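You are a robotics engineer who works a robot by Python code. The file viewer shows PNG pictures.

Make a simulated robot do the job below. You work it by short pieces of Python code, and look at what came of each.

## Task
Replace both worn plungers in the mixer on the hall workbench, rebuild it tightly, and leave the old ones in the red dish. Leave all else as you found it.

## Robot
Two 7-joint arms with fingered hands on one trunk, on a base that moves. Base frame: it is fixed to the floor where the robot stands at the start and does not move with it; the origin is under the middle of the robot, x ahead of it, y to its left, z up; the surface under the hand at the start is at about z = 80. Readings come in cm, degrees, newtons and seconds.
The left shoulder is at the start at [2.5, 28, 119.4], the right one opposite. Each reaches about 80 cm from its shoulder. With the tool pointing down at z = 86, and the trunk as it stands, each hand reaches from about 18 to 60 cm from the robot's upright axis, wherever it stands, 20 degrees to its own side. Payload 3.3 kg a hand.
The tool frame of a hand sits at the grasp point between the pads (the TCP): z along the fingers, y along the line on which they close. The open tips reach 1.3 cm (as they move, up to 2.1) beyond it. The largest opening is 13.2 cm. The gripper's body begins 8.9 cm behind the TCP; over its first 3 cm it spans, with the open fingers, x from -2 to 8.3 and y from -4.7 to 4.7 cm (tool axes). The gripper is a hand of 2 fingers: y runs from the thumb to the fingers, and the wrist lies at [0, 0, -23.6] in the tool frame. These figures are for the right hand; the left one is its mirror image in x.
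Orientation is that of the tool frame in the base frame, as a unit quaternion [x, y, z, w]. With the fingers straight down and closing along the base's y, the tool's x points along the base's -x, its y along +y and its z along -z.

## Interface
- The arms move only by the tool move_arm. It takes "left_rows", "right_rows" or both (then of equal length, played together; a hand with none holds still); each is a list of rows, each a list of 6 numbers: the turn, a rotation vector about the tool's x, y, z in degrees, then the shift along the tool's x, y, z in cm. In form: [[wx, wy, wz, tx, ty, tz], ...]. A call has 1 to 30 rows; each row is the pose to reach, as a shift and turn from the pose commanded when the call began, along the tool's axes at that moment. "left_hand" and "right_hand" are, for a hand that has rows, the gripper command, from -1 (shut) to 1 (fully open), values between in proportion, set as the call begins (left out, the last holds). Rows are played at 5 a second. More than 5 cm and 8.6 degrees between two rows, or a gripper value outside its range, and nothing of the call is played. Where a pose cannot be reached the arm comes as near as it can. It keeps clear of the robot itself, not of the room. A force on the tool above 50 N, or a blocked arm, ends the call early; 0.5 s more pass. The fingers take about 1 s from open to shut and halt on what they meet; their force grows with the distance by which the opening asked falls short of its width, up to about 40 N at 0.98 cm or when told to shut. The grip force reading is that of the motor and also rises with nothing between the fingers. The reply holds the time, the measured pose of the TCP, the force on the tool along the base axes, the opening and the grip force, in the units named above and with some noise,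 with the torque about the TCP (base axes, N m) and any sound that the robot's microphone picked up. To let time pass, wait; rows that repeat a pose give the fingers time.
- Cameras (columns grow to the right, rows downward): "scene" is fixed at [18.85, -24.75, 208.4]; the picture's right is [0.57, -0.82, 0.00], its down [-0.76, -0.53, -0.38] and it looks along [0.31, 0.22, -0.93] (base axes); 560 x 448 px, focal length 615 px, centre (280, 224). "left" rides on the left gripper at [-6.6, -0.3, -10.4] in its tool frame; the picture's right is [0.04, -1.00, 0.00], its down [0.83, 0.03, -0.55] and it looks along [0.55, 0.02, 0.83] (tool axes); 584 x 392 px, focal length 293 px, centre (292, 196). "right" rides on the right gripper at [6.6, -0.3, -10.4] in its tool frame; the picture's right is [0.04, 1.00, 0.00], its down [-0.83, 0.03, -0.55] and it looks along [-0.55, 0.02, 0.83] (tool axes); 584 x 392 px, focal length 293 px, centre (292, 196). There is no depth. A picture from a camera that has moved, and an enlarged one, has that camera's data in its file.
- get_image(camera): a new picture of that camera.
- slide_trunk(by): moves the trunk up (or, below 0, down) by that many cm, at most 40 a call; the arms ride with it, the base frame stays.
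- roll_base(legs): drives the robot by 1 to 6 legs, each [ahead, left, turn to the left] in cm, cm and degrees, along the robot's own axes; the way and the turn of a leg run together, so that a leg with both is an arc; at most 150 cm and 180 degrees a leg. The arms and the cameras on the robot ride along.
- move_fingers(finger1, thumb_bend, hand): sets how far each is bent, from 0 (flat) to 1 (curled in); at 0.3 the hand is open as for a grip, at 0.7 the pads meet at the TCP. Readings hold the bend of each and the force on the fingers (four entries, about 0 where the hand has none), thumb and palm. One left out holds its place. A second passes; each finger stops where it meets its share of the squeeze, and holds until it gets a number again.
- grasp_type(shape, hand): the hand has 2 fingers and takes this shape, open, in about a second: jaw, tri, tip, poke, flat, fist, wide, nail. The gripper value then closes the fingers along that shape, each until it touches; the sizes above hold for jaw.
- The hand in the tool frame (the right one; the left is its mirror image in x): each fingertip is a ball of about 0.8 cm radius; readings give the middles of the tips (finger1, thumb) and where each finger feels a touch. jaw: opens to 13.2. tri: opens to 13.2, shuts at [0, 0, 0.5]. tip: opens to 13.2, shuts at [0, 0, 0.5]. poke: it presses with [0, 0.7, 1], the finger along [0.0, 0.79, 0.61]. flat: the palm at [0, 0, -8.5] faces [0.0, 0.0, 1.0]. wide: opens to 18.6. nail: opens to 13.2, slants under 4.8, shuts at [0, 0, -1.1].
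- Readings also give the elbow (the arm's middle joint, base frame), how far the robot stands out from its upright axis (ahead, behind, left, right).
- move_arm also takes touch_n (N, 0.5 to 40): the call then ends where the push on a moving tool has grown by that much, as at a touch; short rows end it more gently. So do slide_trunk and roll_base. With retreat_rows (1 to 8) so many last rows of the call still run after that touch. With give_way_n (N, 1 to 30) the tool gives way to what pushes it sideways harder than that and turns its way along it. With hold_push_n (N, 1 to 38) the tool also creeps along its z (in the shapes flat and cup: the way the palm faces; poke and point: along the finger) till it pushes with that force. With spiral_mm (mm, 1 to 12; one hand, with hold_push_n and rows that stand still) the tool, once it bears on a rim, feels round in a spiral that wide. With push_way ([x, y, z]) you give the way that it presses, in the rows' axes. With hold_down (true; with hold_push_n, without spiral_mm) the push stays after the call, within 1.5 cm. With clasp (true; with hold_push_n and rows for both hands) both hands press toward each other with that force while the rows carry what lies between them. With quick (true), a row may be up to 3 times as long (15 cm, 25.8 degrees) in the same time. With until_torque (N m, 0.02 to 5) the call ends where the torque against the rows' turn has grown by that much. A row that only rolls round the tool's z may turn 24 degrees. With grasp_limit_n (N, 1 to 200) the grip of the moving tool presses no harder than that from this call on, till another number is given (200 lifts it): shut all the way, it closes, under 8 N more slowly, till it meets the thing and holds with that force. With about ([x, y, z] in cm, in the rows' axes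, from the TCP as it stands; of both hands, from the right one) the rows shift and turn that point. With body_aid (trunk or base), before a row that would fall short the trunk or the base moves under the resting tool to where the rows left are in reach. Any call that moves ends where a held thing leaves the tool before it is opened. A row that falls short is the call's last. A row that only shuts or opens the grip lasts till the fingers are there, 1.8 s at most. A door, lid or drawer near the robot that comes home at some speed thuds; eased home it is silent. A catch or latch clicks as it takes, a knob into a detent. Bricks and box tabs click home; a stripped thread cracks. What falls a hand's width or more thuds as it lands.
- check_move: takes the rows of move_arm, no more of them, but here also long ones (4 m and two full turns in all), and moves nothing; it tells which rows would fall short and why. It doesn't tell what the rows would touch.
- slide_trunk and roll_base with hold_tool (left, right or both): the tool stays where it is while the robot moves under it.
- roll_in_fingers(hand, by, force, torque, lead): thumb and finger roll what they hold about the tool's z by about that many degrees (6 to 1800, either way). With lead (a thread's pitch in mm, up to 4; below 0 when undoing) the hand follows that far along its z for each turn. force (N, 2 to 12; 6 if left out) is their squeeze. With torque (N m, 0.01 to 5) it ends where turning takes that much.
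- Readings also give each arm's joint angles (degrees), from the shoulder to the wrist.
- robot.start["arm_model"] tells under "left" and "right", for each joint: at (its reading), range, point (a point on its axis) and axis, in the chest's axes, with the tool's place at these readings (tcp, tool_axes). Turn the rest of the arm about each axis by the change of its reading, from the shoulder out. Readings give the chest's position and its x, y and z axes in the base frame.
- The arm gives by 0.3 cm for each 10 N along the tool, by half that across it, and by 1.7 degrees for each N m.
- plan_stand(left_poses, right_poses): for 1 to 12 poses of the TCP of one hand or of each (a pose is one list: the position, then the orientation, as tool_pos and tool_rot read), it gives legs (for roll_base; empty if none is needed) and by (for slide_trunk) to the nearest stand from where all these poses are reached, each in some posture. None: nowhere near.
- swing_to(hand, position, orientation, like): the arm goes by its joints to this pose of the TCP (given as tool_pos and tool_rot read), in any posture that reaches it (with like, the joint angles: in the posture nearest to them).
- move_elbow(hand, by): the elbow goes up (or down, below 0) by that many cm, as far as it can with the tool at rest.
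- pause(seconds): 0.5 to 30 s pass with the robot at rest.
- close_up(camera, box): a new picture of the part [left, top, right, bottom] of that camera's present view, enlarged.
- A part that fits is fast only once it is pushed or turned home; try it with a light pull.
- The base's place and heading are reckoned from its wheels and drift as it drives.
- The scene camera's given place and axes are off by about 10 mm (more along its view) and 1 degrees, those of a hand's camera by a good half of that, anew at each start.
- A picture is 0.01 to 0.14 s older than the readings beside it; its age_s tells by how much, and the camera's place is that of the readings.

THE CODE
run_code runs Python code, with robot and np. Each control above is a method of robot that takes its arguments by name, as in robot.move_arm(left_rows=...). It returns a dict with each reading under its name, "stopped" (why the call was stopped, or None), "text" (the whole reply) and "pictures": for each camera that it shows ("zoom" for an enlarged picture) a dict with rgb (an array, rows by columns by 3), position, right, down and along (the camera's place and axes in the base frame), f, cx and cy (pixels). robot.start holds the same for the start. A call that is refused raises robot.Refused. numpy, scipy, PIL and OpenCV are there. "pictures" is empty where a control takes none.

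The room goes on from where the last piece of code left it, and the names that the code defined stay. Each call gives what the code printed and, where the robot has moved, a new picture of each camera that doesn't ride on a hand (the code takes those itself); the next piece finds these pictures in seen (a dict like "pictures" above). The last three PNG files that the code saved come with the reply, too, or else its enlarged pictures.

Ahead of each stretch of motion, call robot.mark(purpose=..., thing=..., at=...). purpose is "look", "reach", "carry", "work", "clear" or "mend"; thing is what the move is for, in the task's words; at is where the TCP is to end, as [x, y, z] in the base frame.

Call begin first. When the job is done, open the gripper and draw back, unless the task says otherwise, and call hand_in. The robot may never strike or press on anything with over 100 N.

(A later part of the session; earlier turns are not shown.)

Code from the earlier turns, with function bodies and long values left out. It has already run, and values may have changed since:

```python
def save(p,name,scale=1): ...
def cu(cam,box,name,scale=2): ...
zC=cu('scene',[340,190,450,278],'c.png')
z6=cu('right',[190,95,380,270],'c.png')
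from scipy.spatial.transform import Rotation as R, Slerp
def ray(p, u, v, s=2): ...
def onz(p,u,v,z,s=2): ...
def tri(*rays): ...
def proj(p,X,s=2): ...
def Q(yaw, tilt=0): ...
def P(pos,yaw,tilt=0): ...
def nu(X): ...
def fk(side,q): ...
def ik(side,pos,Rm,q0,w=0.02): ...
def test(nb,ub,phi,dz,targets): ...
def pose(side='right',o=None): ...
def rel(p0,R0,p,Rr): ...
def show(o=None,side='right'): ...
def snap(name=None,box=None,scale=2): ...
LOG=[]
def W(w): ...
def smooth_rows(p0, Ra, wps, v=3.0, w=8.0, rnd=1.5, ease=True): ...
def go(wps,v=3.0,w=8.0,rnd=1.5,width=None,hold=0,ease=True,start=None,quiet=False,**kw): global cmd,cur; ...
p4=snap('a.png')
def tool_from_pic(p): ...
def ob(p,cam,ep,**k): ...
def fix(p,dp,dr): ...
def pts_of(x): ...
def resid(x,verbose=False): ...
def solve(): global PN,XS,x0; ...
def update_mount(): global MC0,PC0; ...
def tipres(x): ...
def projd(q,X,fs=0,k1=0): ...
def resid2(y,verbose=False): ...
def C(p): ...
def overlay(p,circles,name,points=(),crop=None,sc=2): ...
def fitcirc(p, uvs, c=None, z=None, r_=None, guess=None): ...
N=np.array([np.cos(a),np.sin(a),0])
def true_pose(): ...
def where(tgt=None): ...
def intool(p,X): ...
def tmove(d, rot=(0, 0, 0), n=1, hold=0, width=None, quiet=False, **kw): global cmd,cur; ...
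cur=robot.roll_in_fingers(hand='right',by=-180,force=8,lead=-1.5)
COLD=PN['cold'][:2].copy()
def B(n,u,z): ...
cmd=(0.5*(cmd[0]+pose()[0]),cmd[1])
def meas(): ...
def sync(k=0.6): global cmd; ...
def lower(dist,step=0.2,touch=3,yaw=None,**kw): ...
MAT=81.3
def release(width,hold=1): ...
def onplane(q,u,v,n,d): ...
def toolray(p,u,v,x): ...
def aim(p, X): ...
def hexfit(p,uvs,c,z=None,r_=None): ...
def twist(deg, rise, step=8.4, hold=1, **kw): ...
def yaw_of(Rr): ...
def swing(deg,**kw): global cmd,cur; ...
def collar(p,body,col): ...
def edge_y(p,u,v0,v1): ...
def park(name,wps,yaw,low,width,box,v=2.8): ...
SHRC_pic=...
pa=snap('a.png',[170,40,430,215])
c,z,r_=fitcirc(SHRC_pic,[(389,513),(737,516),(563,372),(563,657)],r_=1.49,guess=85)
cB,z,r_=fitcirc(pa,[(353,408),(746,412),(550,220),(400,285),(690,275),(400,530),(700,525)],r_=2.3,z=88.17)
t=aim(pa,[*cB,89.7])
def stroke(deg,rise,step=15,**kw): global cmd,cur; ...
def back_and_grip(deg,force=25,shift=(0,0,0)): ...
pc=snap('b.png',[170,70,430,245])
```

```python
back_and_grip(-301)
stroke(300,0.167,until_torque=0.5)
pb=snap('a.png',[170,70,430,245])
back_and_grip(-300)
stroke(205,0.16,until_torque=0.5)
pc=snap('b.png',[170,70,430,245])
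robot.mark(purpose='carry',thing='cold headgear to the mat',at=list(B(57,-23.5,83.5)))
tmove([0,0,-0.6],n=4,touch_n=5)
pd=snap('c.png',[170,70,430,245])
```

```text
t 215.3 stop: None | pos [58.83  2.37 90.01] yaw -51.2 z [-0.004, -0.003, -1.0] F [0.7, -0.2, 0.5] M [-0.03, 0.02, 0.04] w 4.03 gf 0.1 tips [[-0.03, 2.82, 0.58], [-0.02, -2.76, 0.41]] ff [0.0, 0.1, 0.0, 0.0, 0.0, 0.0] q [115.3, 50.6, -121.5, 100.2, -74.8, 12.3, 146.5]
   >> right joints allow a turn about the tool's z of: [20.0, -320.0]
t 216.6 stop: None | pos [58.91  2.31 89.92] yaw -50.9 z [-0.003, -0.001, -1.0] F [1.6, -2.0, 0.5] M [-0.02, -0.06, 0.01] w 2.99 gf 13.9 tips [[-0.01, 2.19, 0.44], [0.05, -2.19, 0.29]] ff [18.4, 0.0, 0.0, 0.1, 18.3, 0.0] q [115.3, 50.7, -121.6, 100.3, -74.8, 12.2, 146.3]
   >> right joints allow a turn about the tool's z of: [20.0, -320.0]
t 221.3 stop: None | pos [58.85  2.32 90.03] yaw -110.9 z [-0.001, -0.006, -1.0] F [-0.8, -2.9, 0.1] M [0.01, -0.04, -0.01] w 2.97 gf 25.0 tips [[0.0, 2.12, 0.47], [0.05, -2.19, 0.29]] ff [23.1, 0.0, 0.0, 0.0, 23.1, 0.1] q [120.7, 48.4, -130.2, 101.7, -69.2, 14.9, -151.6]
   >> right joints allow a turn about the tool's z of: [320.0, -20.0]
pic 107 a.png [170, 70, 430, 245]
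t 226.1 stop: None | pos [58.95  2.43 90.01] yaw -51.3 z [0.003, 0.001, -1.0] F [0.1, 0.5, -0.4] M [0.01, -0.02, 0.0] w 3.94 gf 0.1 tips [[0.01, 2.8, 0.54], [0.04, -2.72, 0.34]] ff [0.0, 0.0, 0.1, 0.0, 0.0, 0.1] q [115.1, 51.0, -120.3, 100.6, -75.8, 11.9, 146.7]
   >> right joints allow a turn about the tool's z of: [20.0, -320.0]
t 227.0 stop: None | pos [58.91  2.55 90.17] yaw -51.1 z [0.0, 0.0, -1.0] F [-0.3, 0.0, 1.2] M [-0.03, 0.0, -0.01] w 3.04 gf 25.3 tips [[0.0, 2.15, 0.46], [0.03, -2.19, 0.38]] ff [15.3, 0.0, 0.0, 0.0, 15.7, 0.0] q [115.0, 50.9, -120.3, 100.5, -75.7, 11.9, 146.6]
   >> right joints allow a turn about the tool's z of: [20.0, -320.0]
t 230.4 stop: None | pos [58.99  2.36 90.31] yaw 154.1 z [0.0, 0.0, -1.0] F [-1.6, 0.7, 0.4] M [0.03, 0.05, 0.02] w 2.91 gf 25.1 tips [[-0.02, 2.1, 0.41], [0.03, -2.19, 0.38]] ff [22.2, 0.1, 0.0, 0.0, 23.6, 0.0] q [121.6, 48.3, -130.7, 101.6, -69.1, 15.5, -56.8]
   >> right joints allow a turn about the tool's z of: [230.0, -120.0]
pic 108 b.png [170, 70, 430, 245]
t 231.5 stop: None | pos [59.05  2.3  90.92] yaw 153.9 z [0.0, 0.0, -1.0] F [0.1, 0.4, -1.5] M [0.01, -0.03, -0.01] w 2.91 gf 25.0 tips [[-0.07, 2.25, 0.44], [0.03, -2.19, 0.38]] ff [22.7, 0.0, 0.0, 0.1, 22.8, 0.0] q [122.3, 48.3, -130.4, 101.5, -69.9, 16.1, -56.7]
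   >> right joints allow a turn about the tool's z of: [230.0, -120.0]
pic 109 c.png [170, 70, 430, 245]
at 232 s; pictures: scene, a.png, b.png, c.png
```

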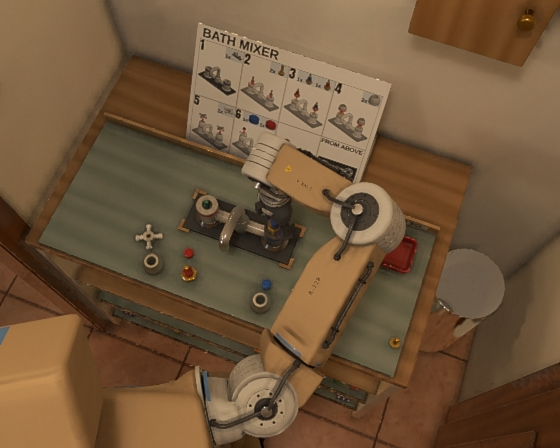

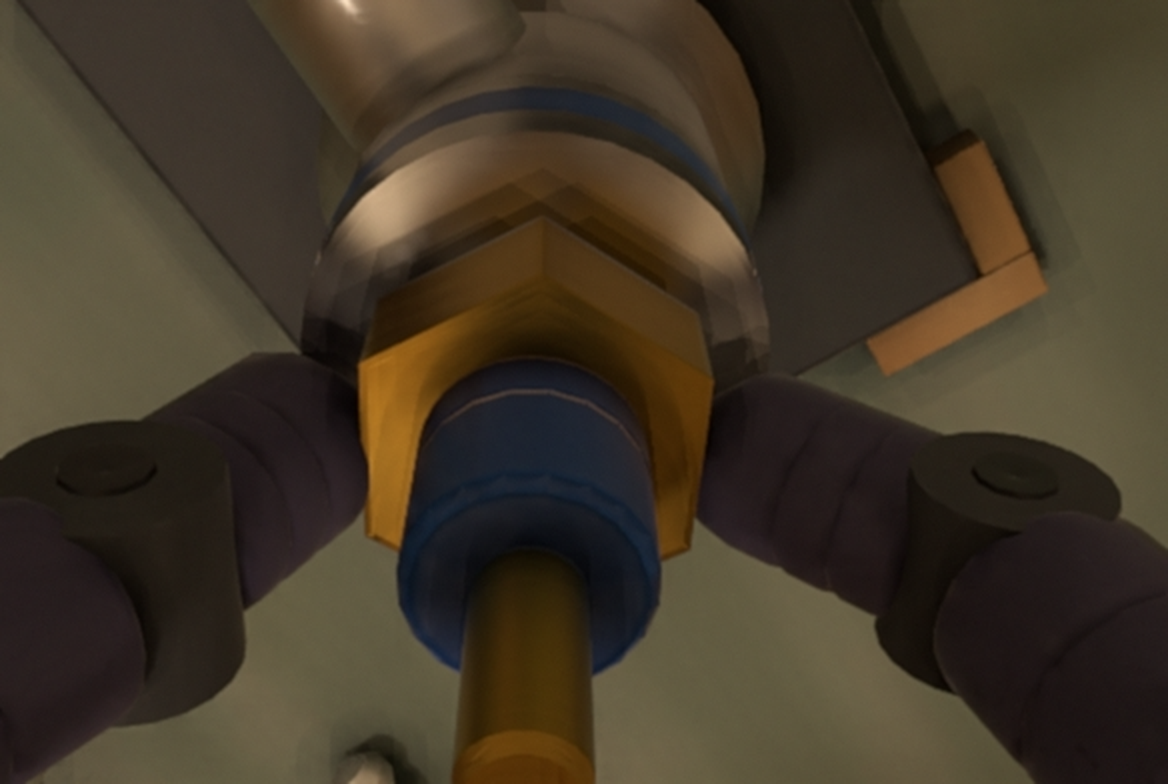

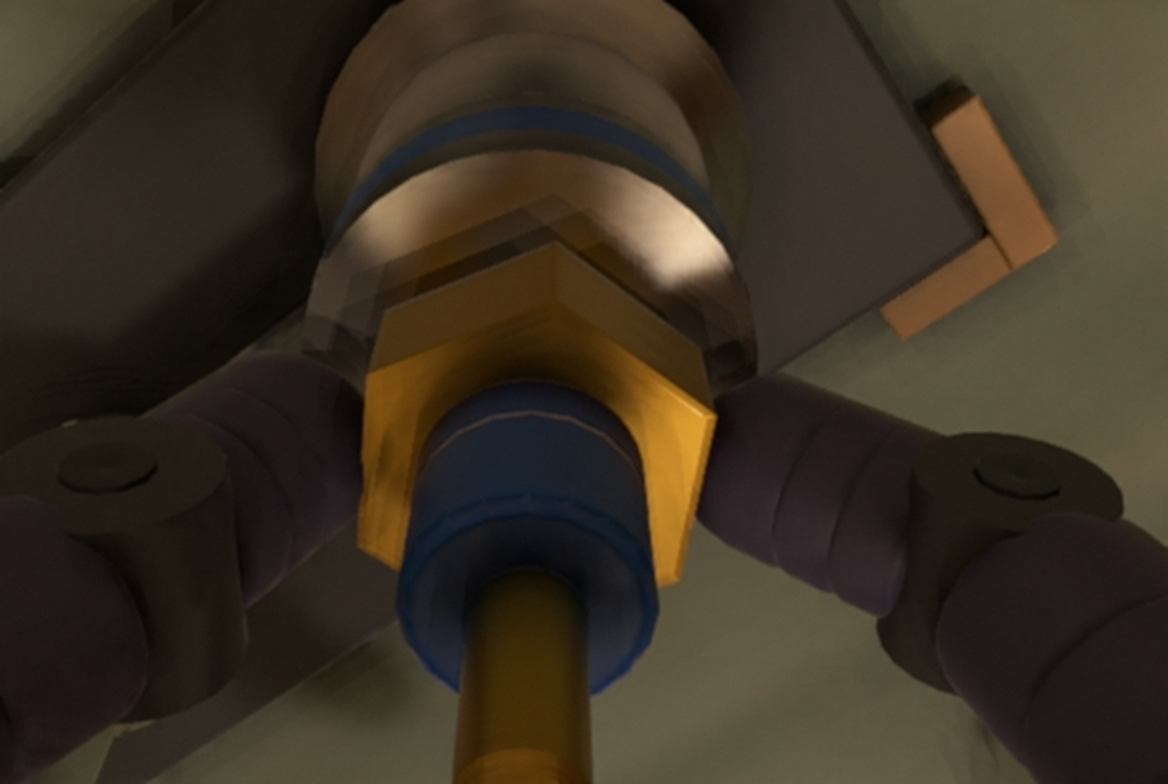

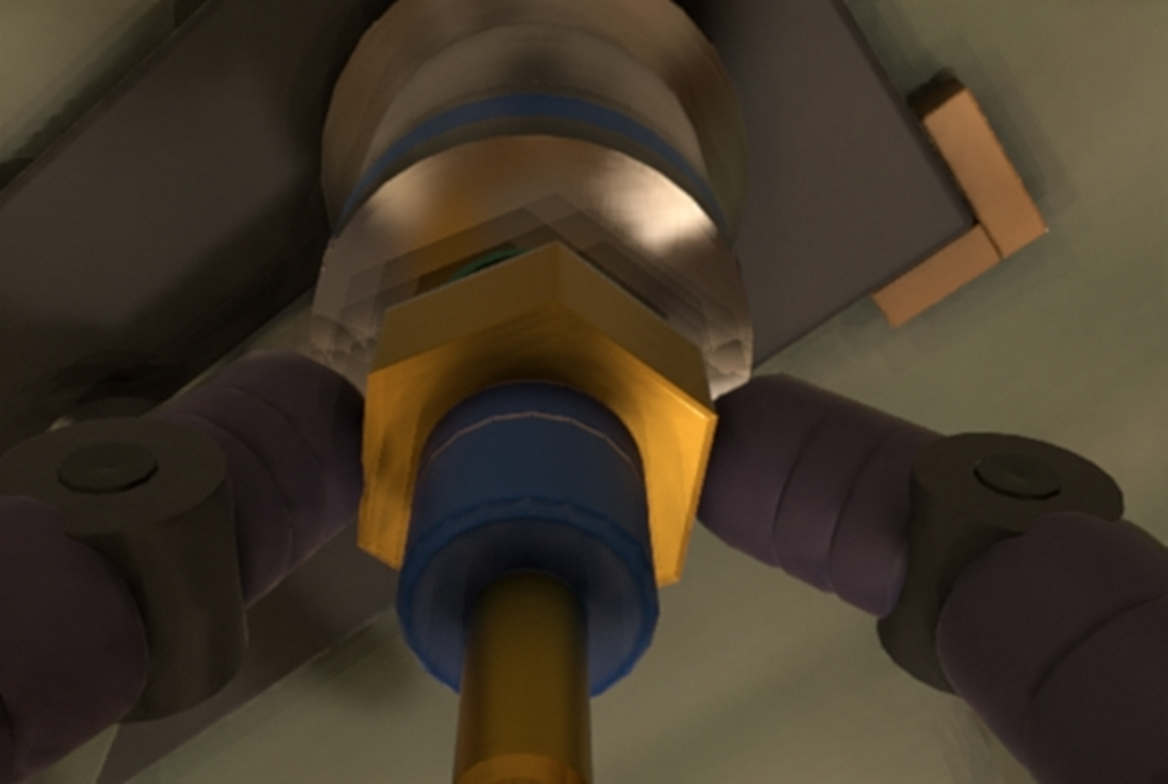

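```python
sync(0.5)
go([(cmd[0]+[0,0,2.5],Q(154))],v=0.8,ease=False,touch_n=5,quiet=True);assert not cur['stopped']
HEADC_pic=park('head_cold',[([cmd[0][0],cmd[0][1],95.6],Q(154)),(B(57.3,-20.5,95.3),Q(115)),(B(57,-23.5,91),Q(103)),(B(57,-23.5,84.3),Q(103))],103,1.4,4.2,[140,70,440,272],v=2.6)
```

```text
t 235.8 stop: None | pos [60.93 -9.87 84.32] yaw 102.8 z [0.002, -0.004, -1.0] F [0.1, -0.3, -1.4] M [-0.01, -0.02, -0.01] w 2.94 gf 25.2 tips [[0.01, 2.06, 0.35], [0.03, -2.19, 0.38]] ff [22.3, 0.0, 0.0, 0.0, 22.4, 0.0] q [117.5, 72.5, -131.6, 106.4, -71.7, 2.3, -23.0]
   >> right joints allow a turn about the tool's z of: [190.0, -150.0]
    err [0.08 0.04 0.02] [-0.23 -0.11 -0.18] rows 12
t 237.7 stop: stopped in row 7 (right hand): the force on the tool changed by as much as was asked; the commanded pose now lies on the row's line, as far along as the tool got | pos [60.84 -9.73 83.43] yaw 102.9 z [0.001, 0.002, -1.0] F [0.3, -0.4, -0.5] M [-0.01, 0.02, -0.01] w 2.93 gf 24.7 tips [[-0.09, 2.23, 0.36], [0.03, -2.19, 0.38]] ff [23.2, 0.1, 0.0, 0.1, 23.0, 0.0] q [113.4, 72.8, -128.4, 105.7, -71.3, 1.1, -23.6]
   >> right joints allow a turn about the tool's z of: [190.0, -150.0]
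   >> stopped in row 7 (right hand): the force on the tool changed by as much as was asked; the commanded pose now lies on the row's line, as far along as the tool got
    err [-0.08  0.18  0.51] [ 0.09 -0.07 -0.09] rows 7
t 238.8 stop: None | pos [60.84 -9.75 83.42] yaw 102.8 z [0.0, 0.0, -1.0] F [0.2, 0.1, -0.2] M [-0.02, 0.03, 0.0] w 4.36 gf 0.0 tips [[-0.06, 2.87, 0.46], [0.03, -3.03, 0.38]] ff [0.1, 0.0, 0.0, 0.0, 0.0, 0.0] q [113.4, 72.8, -128.5, 105.8, -71.3, 1.1, -23.6]
   >> right joints allow a turn about the tool's z of: [190.0, -150.0]
pic 113 b.png [140, 70, 440, 272]
at 239 s; pictures: scene, b.png
```

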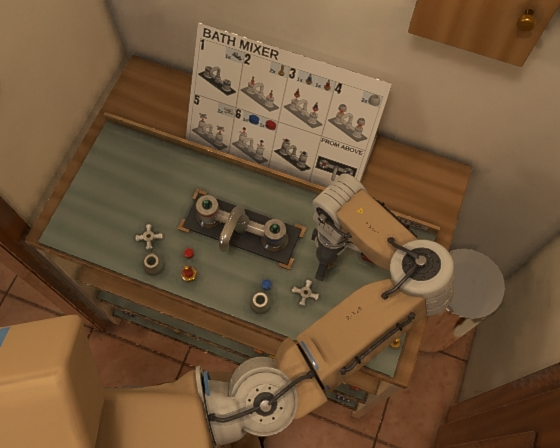

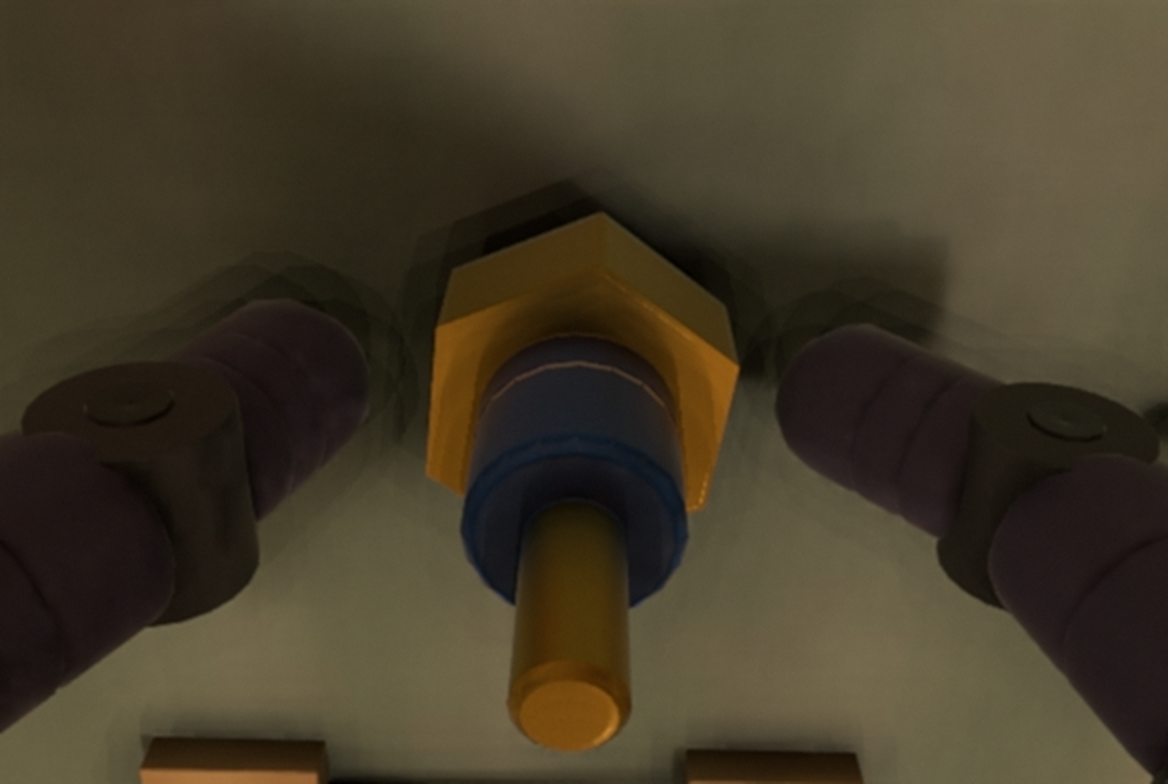

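```python
COLD=np.array([58.87,2.40])
robot.mark(purpose='reach',thing='worn plunger of the cold tap',at=[*COLD,89.8])
go([(cmd[0]+[0,0,7],Q(103))],v=3.0,ease=False,quiet=True)
go([(B(57.3,-21,94.5),Q(85)),([*COLD,95],Q(25)),([*COLD,92.3],Q(13))],v=3.0,rnd=1.2,hold=1,width=2.4)
sync()
pa=snap('a.png',[200,70,400,204])
zs=cu('scene',[185,185,278,260],'b.png')
```

```text
t 243.2 stop: None | pos [58.88  2.39 92.31] yaw 12.9 z [0.001, -0.006, -1.0] F [-0.6, 0.0, 0.3] M [0.02, 0.01, -0.02] w 2.4 gf 0.1 tips [[0.02, 1.99, 0.42], [-0.03, -2.0, 0.43]] ff [0.0, 0.0, 0.0, 0.0, 0.0, 0.1] q [121.1, 49.5, -124.6, 101.3, -75.4, 15.9, 83.4]
   >> right joints allow a turn about the tool's z of: [90.0, -260.0]
    err [ 0.01 -0.01  0.01] [-0.34 -0.04 -0.14] rows 14
pic 115 a.png [200, 70, 400, 204]
at 243 s; pictures: scene, a.png, b.png
```

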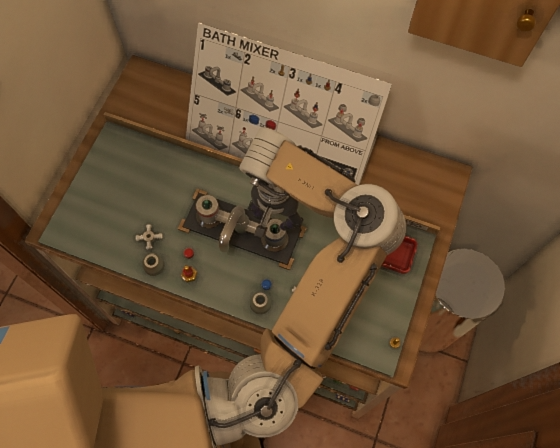

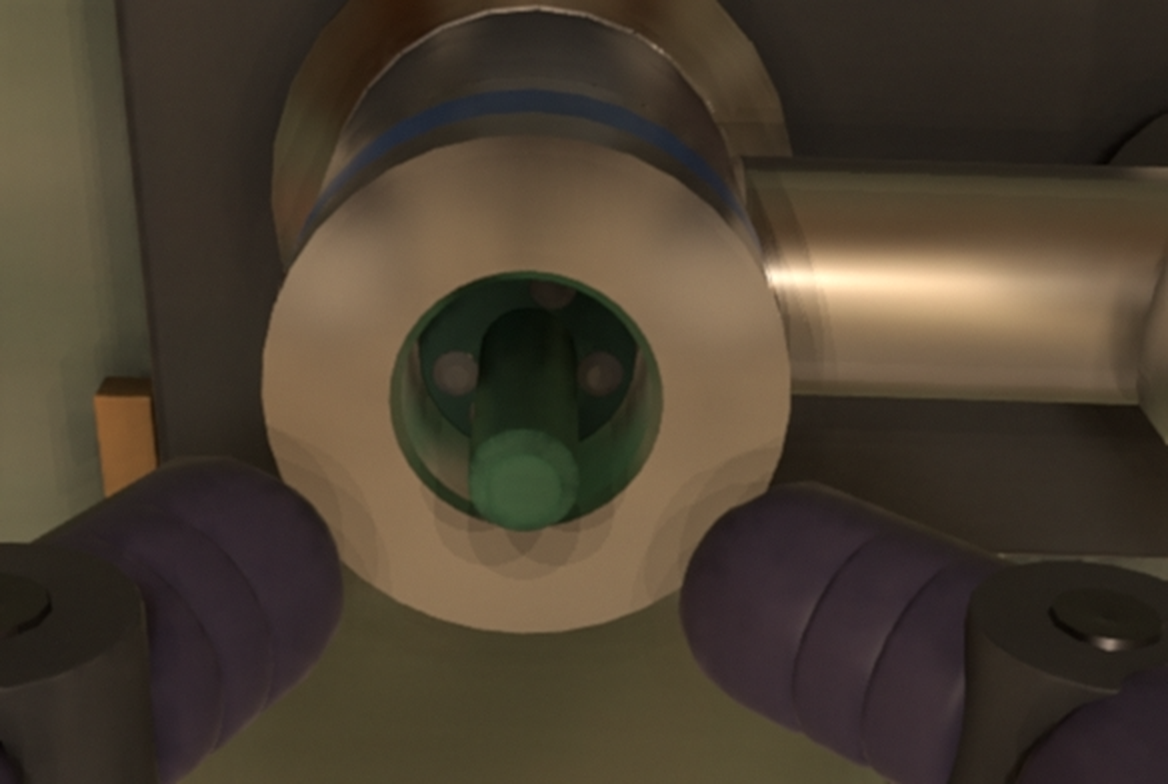

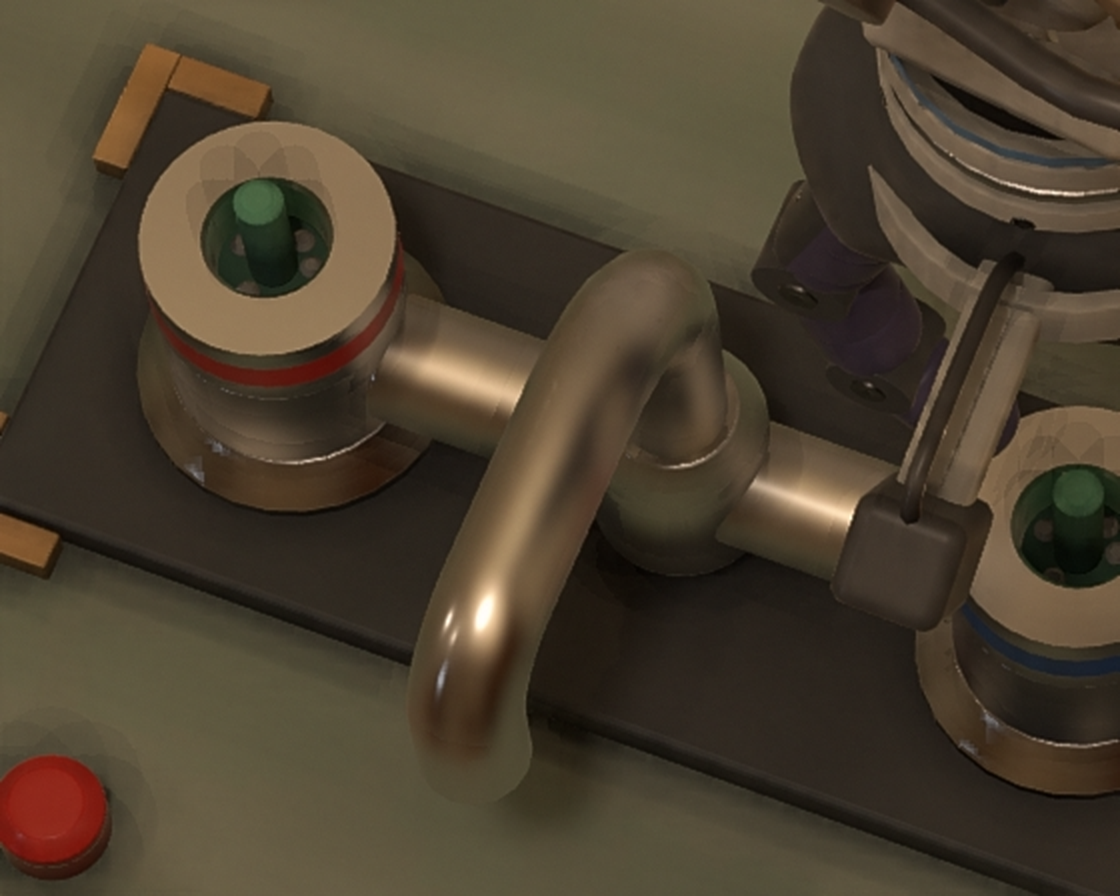

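```python
cB,z,r_=fitcirc(pa,[(262,385),(791,395),(528,136),(528,633),(340,205),(715,212)],r_=2.3,guess=88.2);zb=z;print(intool(pa,[*cB,z]))
fitcirc(pa,[(389,395),(663,402),(528,269),(430,310),(625,315)],z=zb)
_,zs_,rs_=fitcirc(pa,[(469,480),(579,483),(524,531),(524,428)],c=cB,guess=90)
fitcirc(pa,[(479,352),(577,355),(528,308)],c=cB,guess=87)
fitcirc(pa,[(419,352),(637,355),(470,438),(585,440)],c=cB,guess=87)
# dish, from the first right-hand picture and the scene
def W0(X): return R.from_euler('z',-XS[14],degrees=True).apply(X-np.r_[XS[12:14],0])
def S(p): return fix(p,XS[6:9],XS[9:12])
for a,b in (((462,525),(690,838)),((520,672),(780,525)),((778,632),(325,372))):
    o,d=ray(C(z6),*a);o2=W0(o);d2=W0(o+d)-o2
    X,e=tri((o2,d2),ray(S(zC),*b));print(nu(X),e)
for z in (83.5,84.5):
    print(z,[nu(W0(onz(C(z6),*a,z))) for a in ((462,525),(520,672),(778,632),(750,478))])
print('lip',nu(onz(C(p4),600,420,84.5)),nu(onz(C(p4),600,390,MAT)),'rear',nu(PN['rp']),'front',nu(PN['fp']))
```

```text
circle [59.    2.49] z 88.13 r 2.30 res [0.0, 0.01, -0.01, -0.01, 0.01, -0.01]
[-0.16  0.02  4.13]
circle [59.    2.49] z 88.13 r 1.19 res [0.0, 0.01, 0.02, -0.01, -0.02]
circle [59.    2.49] z 89.66 r 0.44 res [-0.0, -0.01, 0.0, 0.0]
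circle [59.    2.49] z 86.94 r 0.46 res [-0.01, 0.01, 0.0]
circle [59.    2.49] z 86.89 r 1.02 res [-0.01, 0.01, -0.01, 0.01]
[ 60.6  -40.54  83.05] [0.11, 0.11]
[ 68.26 -40.38  82.66] [0.14, 0.14]
[ 67.87 -30.14  83.18] [0.07, 0.07]
83.5 [array([ 60.35, -40.32,  83.5 ]), array([ 67.57, -40.01,  83.5 ]), array([ 67.59, -30.06,  83.5 ]), array([ 60.43, -30.05,  83.5 ])]
84.5 [array([ 59.65, -40.03,  84.5 ]), array([ 66.68, -39.73,  84.5 ]), array([ 66.69, -30.04,  84.5 ]), array([ 59.73, -30.04,  84.5 ])]
lip [72.02  4.61 84.5 ] [71.97  4.69 81.3 ] rear [ 70.47 -31.31  84.46] front [ 45.43 -42.64  84.46]
at 243 s; pictures: none, as the robot has not moved
```

```python
t=aim(pa,[*cB,zb+1.55]);print(t)
go([(t,Q(13))],v=1.2,hold=1)
robot.mark(purpose='carry',thing='worn cold plunger to the red dish',at=list(B(63.7,-33,85)))
tmove([0,0,0],hold=1,width=0,grasp_limit_n=8)
pb=snap('a.png',[200,70,400,204])
go([(cmd[0]+[0,0,3.2],Q(13))],v=0.6,ease=False,touch_n=5)
pc=snap('b.png',[200,70,400,204])
for tg,tl in ((B(63.7,-33,85),0),(B(63.7,-37.7,85),0),(B(70.47,-31.3,84.7),0),(B(70.47,-31.3,84.7),8),(B(70.47,-31.3,90),8),(B(45.4,-42.6,84.7),0)):
    print(robot.check_move(right_rows=[rel(*cmd,tg+[0,0,6],Q(13,tl)),rel(*cmd,tg,Q(13,tl))])['text'])
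```

```text
[59.01  2.45 89.71]
t 244.4 stop: None | pos [59.13  2.49 89.65] yaw 13.0 z [-0.0, 0.004, -1.0] F [0.7, -0.5, 0.1] M [-0.01, 0.0, 0.0] w 2.4 gf 0.1 tips [[0.02, 1.99, 0.42], [-0.03, -2.0, 0.43]] ff [0.0, 0.0, 0.0, 0.0, 0.0, 0.1] q [117.1, 50.1, -124.9, 100.7, -72.1, 12.7, 83.0]
   >> right joints allow a turn about the tool's z of: [90.0, -260.0]
    err [ 0.12  0.04 -0.06] [ 0.23  0.03 -0.03] rows 5
t 245.9 stop: None | pos [59.12  2.51 89.65] yaw 13.0 z [-0.0, 0.004, -1.0] F [0.8, -0.3, 0.7] M [0.0, -0.02, 0.01] w 0.68 gf 7.7 tips [[0.0, 0.92, 0.55], [-0.06, -1.2, 0.38]] ff [7.0, 0.0, 0.1, 0.1, 6.7, 0.0] q [117.1, 50.1, -124.9, 100.8, -72.1, 12.7, 83.0]
   >> right joints allow a turn about the tool's z of: [90.0, -260.0]
pic 116 a.png [200, 70, 400, 204]
t 247.6 stop: None | pos [59.05  2.45 92.83] yaw 13.0 z [-0.0, 0.004, -1.0] F [-0.3, 0.3, 0.9] M [-0.01, 0.01, 0.01] w 0.66 gf 8.7 tips [[0.0, 0.92, 0.55], [-0.06, -1.2, 0.38]] ff [6.8, 0.0, 0.0, 0.0, 6.8, 0.0] q [122.3, 49.8, -125.1, 101.3, -75.3, 16.5, 82.9]
   >> right joints allow a turn about the tool's z of: [90.0, -260.0]
    err [ 0.04 -0.   -0.08] [ 0.23  0.03 -0.03] rows 6
pic 117 b.png [200, 70, 400, 204]
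every row is in reach
right fingertips at the last pose, as now bent (base frame): [[69.4, -16.7, 84.4], [69.9, -18.7, 84.5]]
right hand would fall short: row 1 (row 1: joint 3, 5 at its end (1 is at the shoulder); short by 2.3 cm and 0.0 degrees; another posture of the arm reaches the last pose; with body_aid the robot looks for a place from which the rows are in reach)
right fingertips at the last pose, as now bent (base frame): [[70.5, -21.3, 84.4], [71.0, -23.2, 84.5]]
every row is in reach
right fingertips at the last pose, as now bent (base frame): [[75.6, -13.5, 84.1], [76.1, -15.5, 84.2]]
every row is in reach
right fingertips at the last pose, as now bent (base frame): [[75.7, -13.5, 84.1], [76.1, -15.4, 84.2]]
every row is in reach
right fingertips at the last pose, as now bent (base frame): [[75.7, -13.5, 89.4], [76.1, -15.4, 89.5]]
right hand would fall short: row 1, 2 (row 1: joint 3, 5 at its end (1 is at the shoulder); short by 19.9 cm and 0.0 degrees; another posture of the arm reaches the last pose; with body_aid the robot looks for a place from which the rows are in reach)
right fingertips at the last pose, as now bent (base frame): [[53.8, -30.3, 84.1], [54.3, -32.3, 84.2]]
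at 248 s; pictures: scene, a.png, b.png
```

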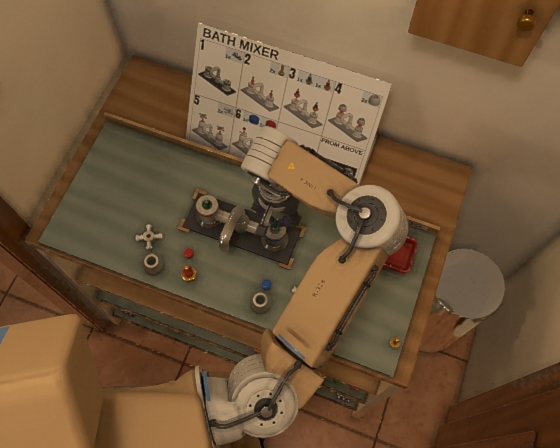

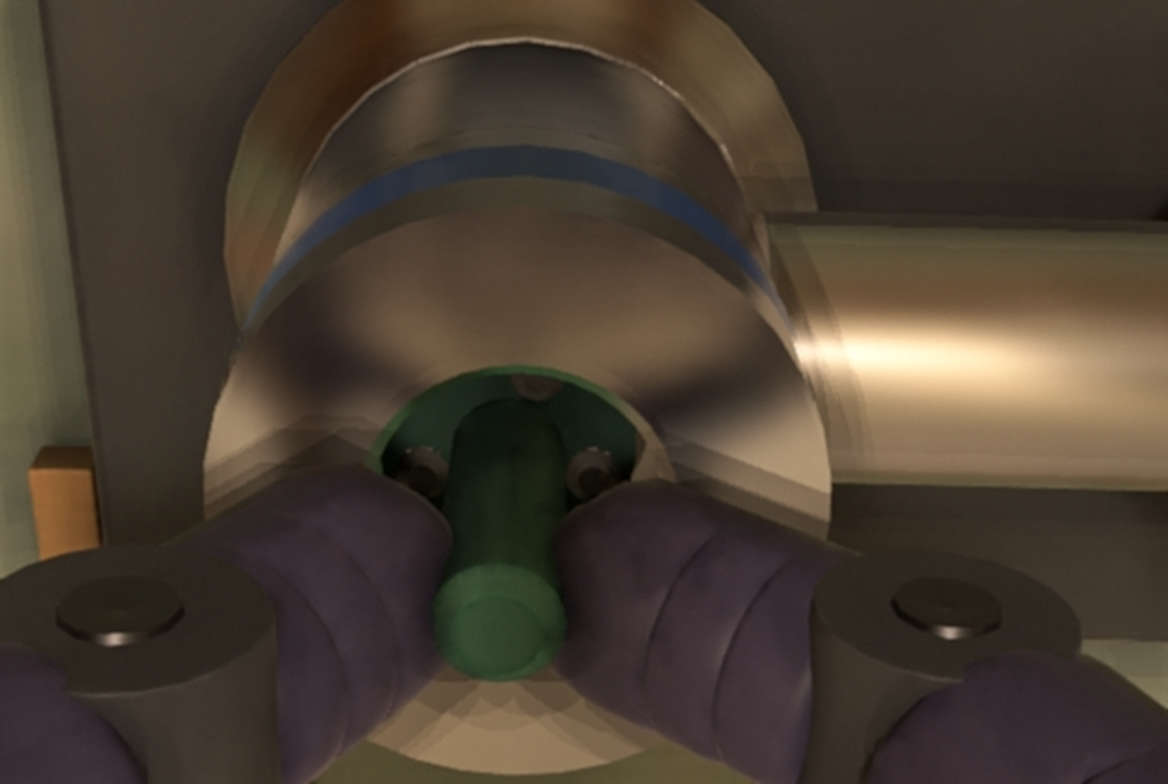

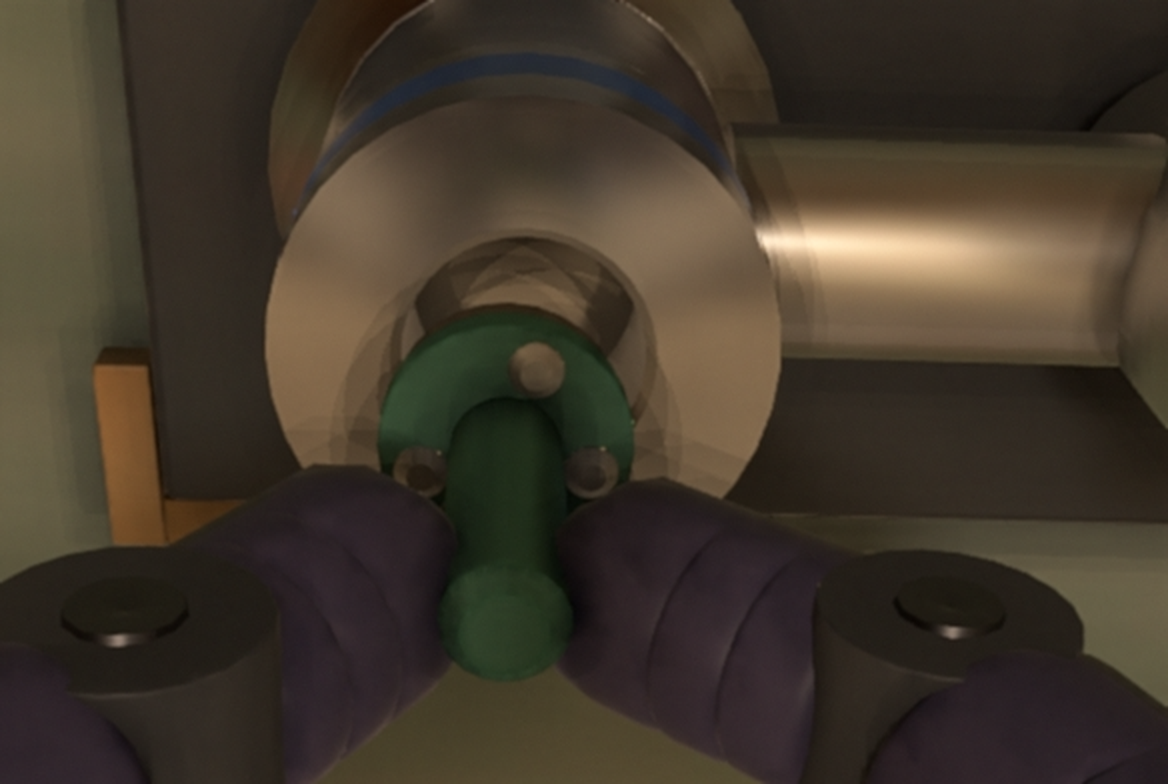

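```python
def chk(wps,v=3.0,w=8.0,rnd=1.5,start=None):
    seq=smooth_rows(*(start or cmd),wps,v,w,rnd)
    tx=robot.check_move(right_rows=[rel(*cmd,p,r) for p,r in seq][:30])['text'];print(len(seq),tx.split('\n')[0]);return 'every row' in tx
wp=[(B(62,-20,92.8),Q(13)),(B(63.8,-33,90.5),Q(13)),(B(63.8,-33,86.5),Q(13))]
assert chk(wp)
go(wp,v=3.0,rnd=1.5);sync(0.5)
pa=snap('a.png')
```

```text
10 every row is in reach
t 250.1 stop: None | pos [ 69.67 -17.57  86.33] yaw 13.1 z [-0.002, 0.002, -1.0] F [0.4, -0.7, -1.8] M [-0.01, 0.0, -0.02] w 0.66 gf 8.0 tips [[0.0, 0.92, 0.55], [-0.06, -1.2, 0.38]] ff [6.8, 0.0, 0.1, 0.0, 6.6, 0.0] q [123.9, 74.9, -138.0, 79.3, -74.9, 11.0, 37.6]
   >> right joints allow a turn about the tool's z of: [140.0, -210.0]
    err [ 0.03  0.04 -0.17] [0.1  0.13 0.1 ] rows 10
pic 119 a.png None
at 250 s; pictures: scene, a.png
```

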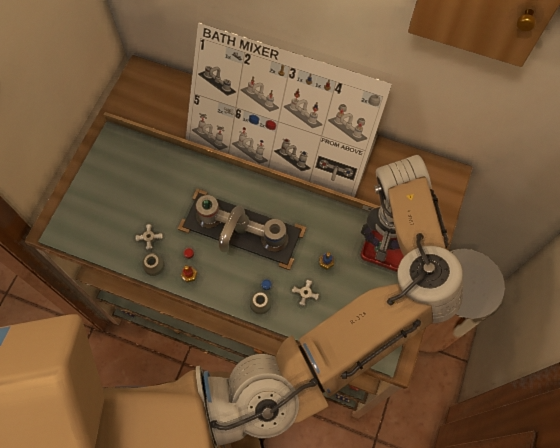

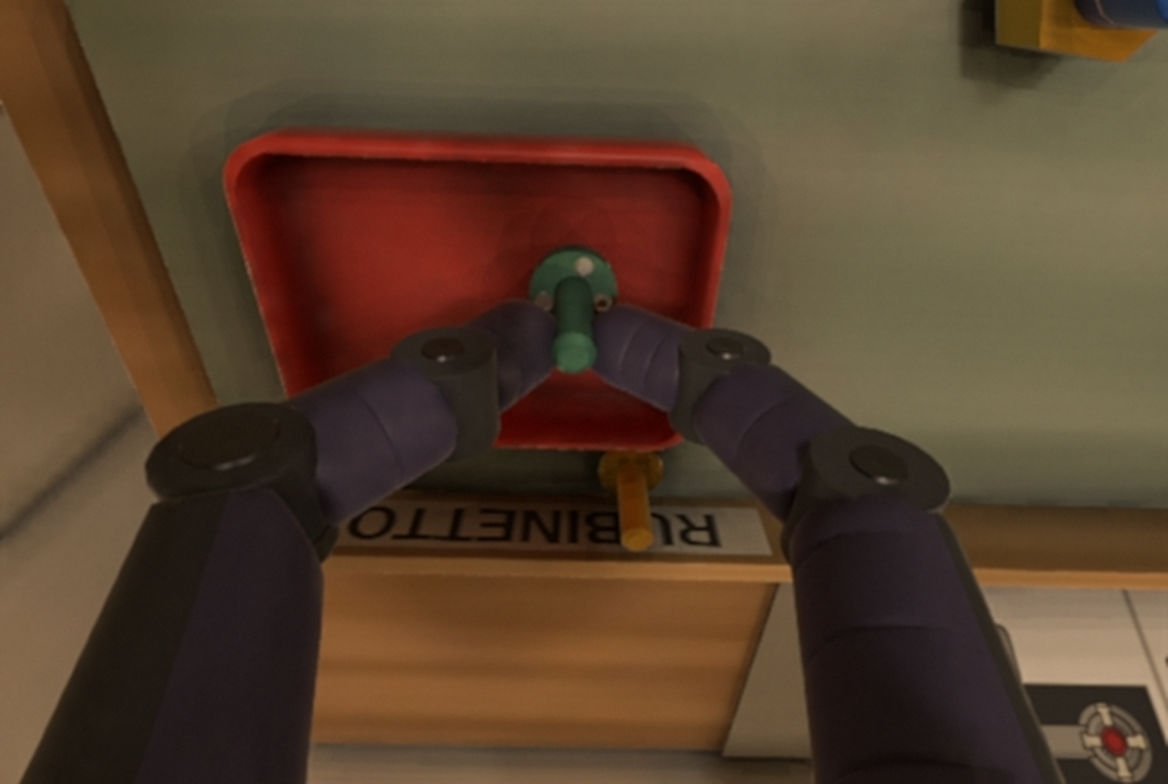

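```python
lower(2.0,step=0.2,touch=2.5,yaw=13)
robot.mark(purpose='clear',thing='worn cold plunger in the red dish',at=list(cmd[0]))
pa=snap('a.png',[200,70,400,204])
print(cmd[0])
assert cmd[0][2]<85.5
release(2.4)
pb=snap('b.png',[230,110,400,300])
```

```text
t 252.7 stop: stopped in row 11 (right hand): the force on the tool changed by as much as was asked; the commanded pose now lies on the row's line, as far along as the tool got | pos [ 69.84 -17.61  84.9 ] yaw 13.1 z [-0.002, 0.002, -1.0] F [0.2, -0.4, 1.3] M [0.02, 0.01, -0.01] w 0.67 gf 8.3 tips [[0.0, 0.92, 0.55], [-0.06, -1.2, 0.38]] ff [7.4, 0.0, 0.1, 0.0, 7.4, 0.0] q [119.9, 75.2, -135.0, 78.6, -73.9, 10.3, 37.2]
   >> right joints allow a turn about the tool's z of: [140.0, -210.0]
   >> stopped in row 11 (right hand): the force on the tool changed by as much as was asked; the commanded pose now lies on the row's line, as far along as the tool got
    err [ 0.2  -0.01  0.47] [0.1  0.13 0.1 ] rows 11
pic 121 a.png [200, 70, 400, 204]
[ 69.84 -17.62  84.92]
t 253.8 stop: None | pos [ 69.85 -17.6   84.86] yaw 13.1 z [-0.002, 0.002, -1.0] F [-0.6, 0.0, 0.7] M [0.01, 0.03, -0.01] w 2.46 gf 0.1 tips [[0.0, 1.94, 0.53], [0.02, -2.04, 0.36]] ff [0.0, 0.1, 0.1, 0.0, 0.0, 0.1] q [119.9, 75.2, -135.0, 78.6, -73.9, 10.2, 37.2]
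   >> right joints allow a turn about the tool's z of: [140.0, -210.0]
pic 122 b.png [230, 110, 400, 300]
at 254 s; pictures: scene, a.png, b.png
```

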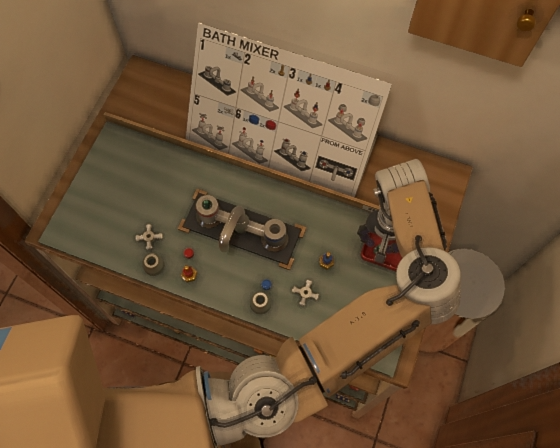

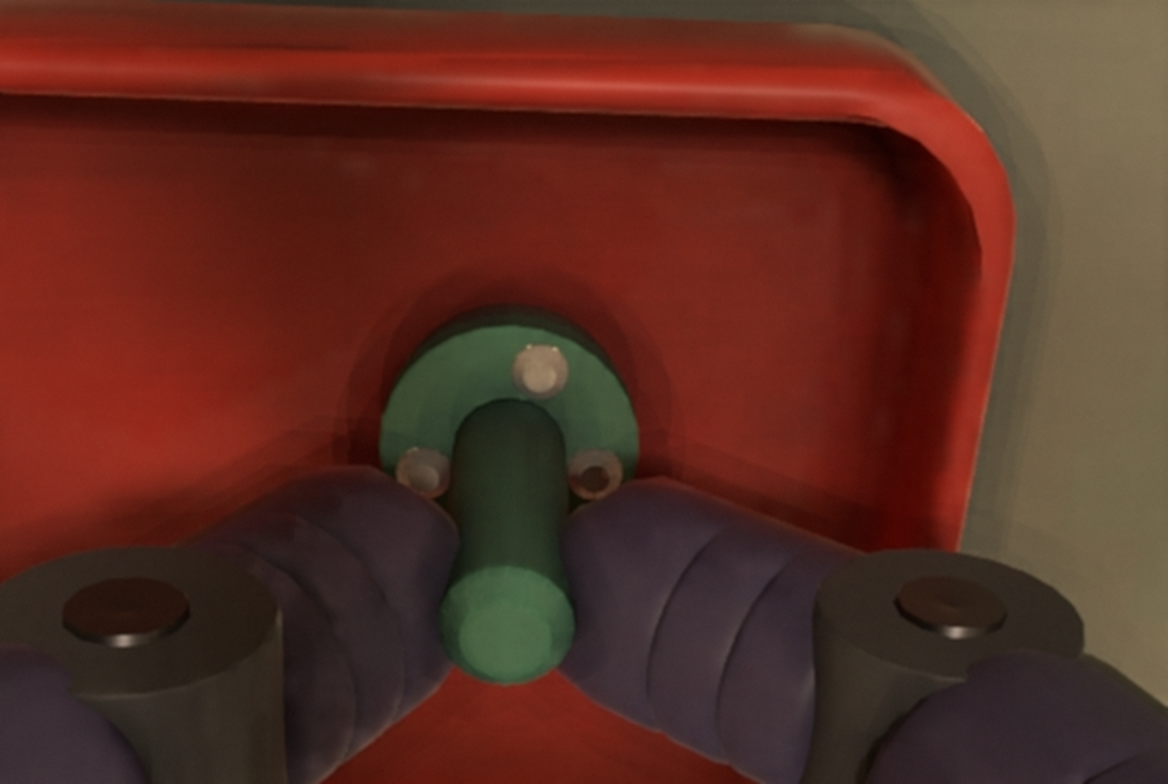

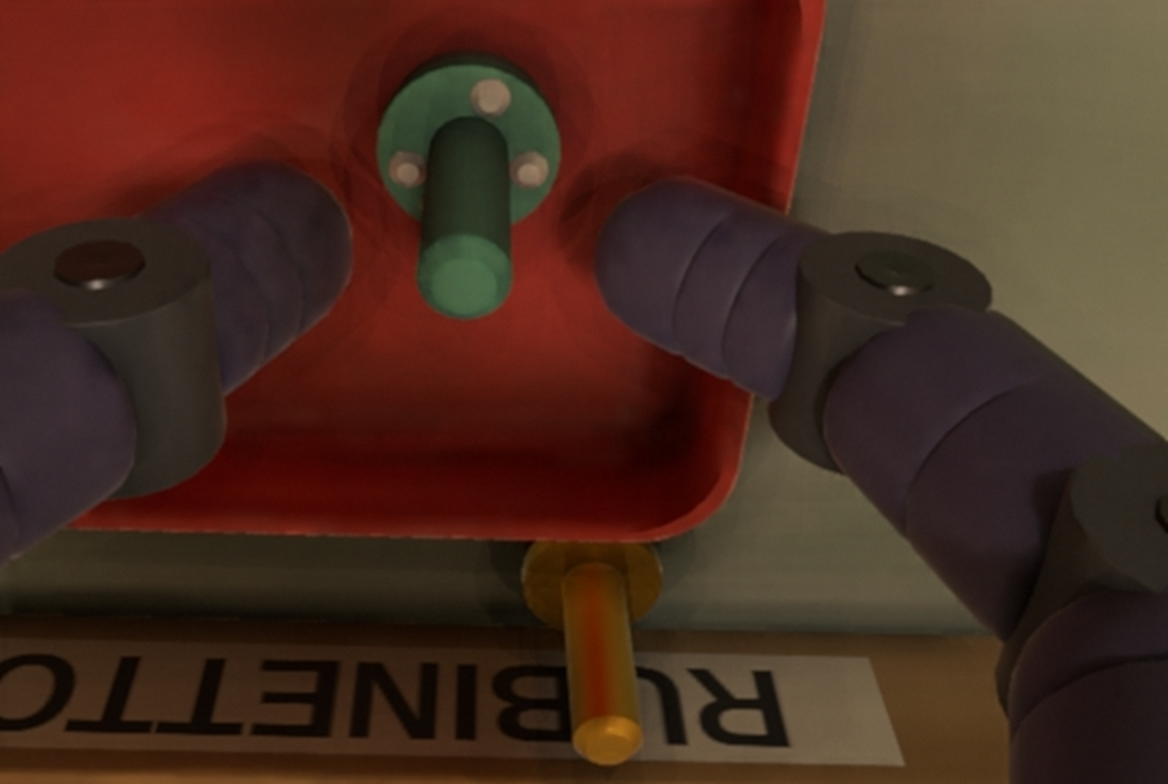

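```python
a1=onz(C(pb),607,745,84.75);a2=onz(C(pb),593,578,81.85);print(nu(a1),nu(a2),'lip',nu(onz(C(pb),700,630,MAT)))
RP=(a1+a2)/2
robot.mark(purpose='reach',thing='new plunger behind the dish',at=[RP[0],RP[1],84.7])
wp=[(cmd[0]+[0,0,3.2],Q(13,2)),(np.r_[RP[:2],88.0]-N*0.3,Q(13,8)),(np.r_[RP[:2],86.8]-N*0.3,Q(13,8))]
assert chk(wp,v=2.2,rnd=0.8)
go(wp,v=2.2,rnd=0.8,hold=1);sync()
pa=snap('a.png',[200,70,400,204])
```

```text
[ 70.94 -31.22  84.75] [ 70.81 -31.19  81.85] lip [ 72.42 -29.32  81.3 ]
6 every row is in reach
t 255.5 stop: None | pos [ 75.86 -14.34  86.81] yaw 13.0 z [0.135, 0.029, -0.99] F [-0.3, -0.6, -1.5] M [-0.01, 0.0, 0.0] w 2.48 gf 0.0 tips [[0.0, 1.94, 0.53], [0.02, -2.04, 0.36]] ff [0.0, 0.0, 0.1, 0.0, 0.0, 0.0] q [115.8, 68.5, -131.5, 69.1, -68.6, 10.0, 36.0]
   >> right joints allow a turn about the tool's z of: [140.0, -210.0]
    err [ 0.03 -0.02  0.01] [-0.11  0.02  0.  ] rows 7
pic 124 a.png [200, 70, 400, 204]
at 256 s; pictures: scene, a.png
```

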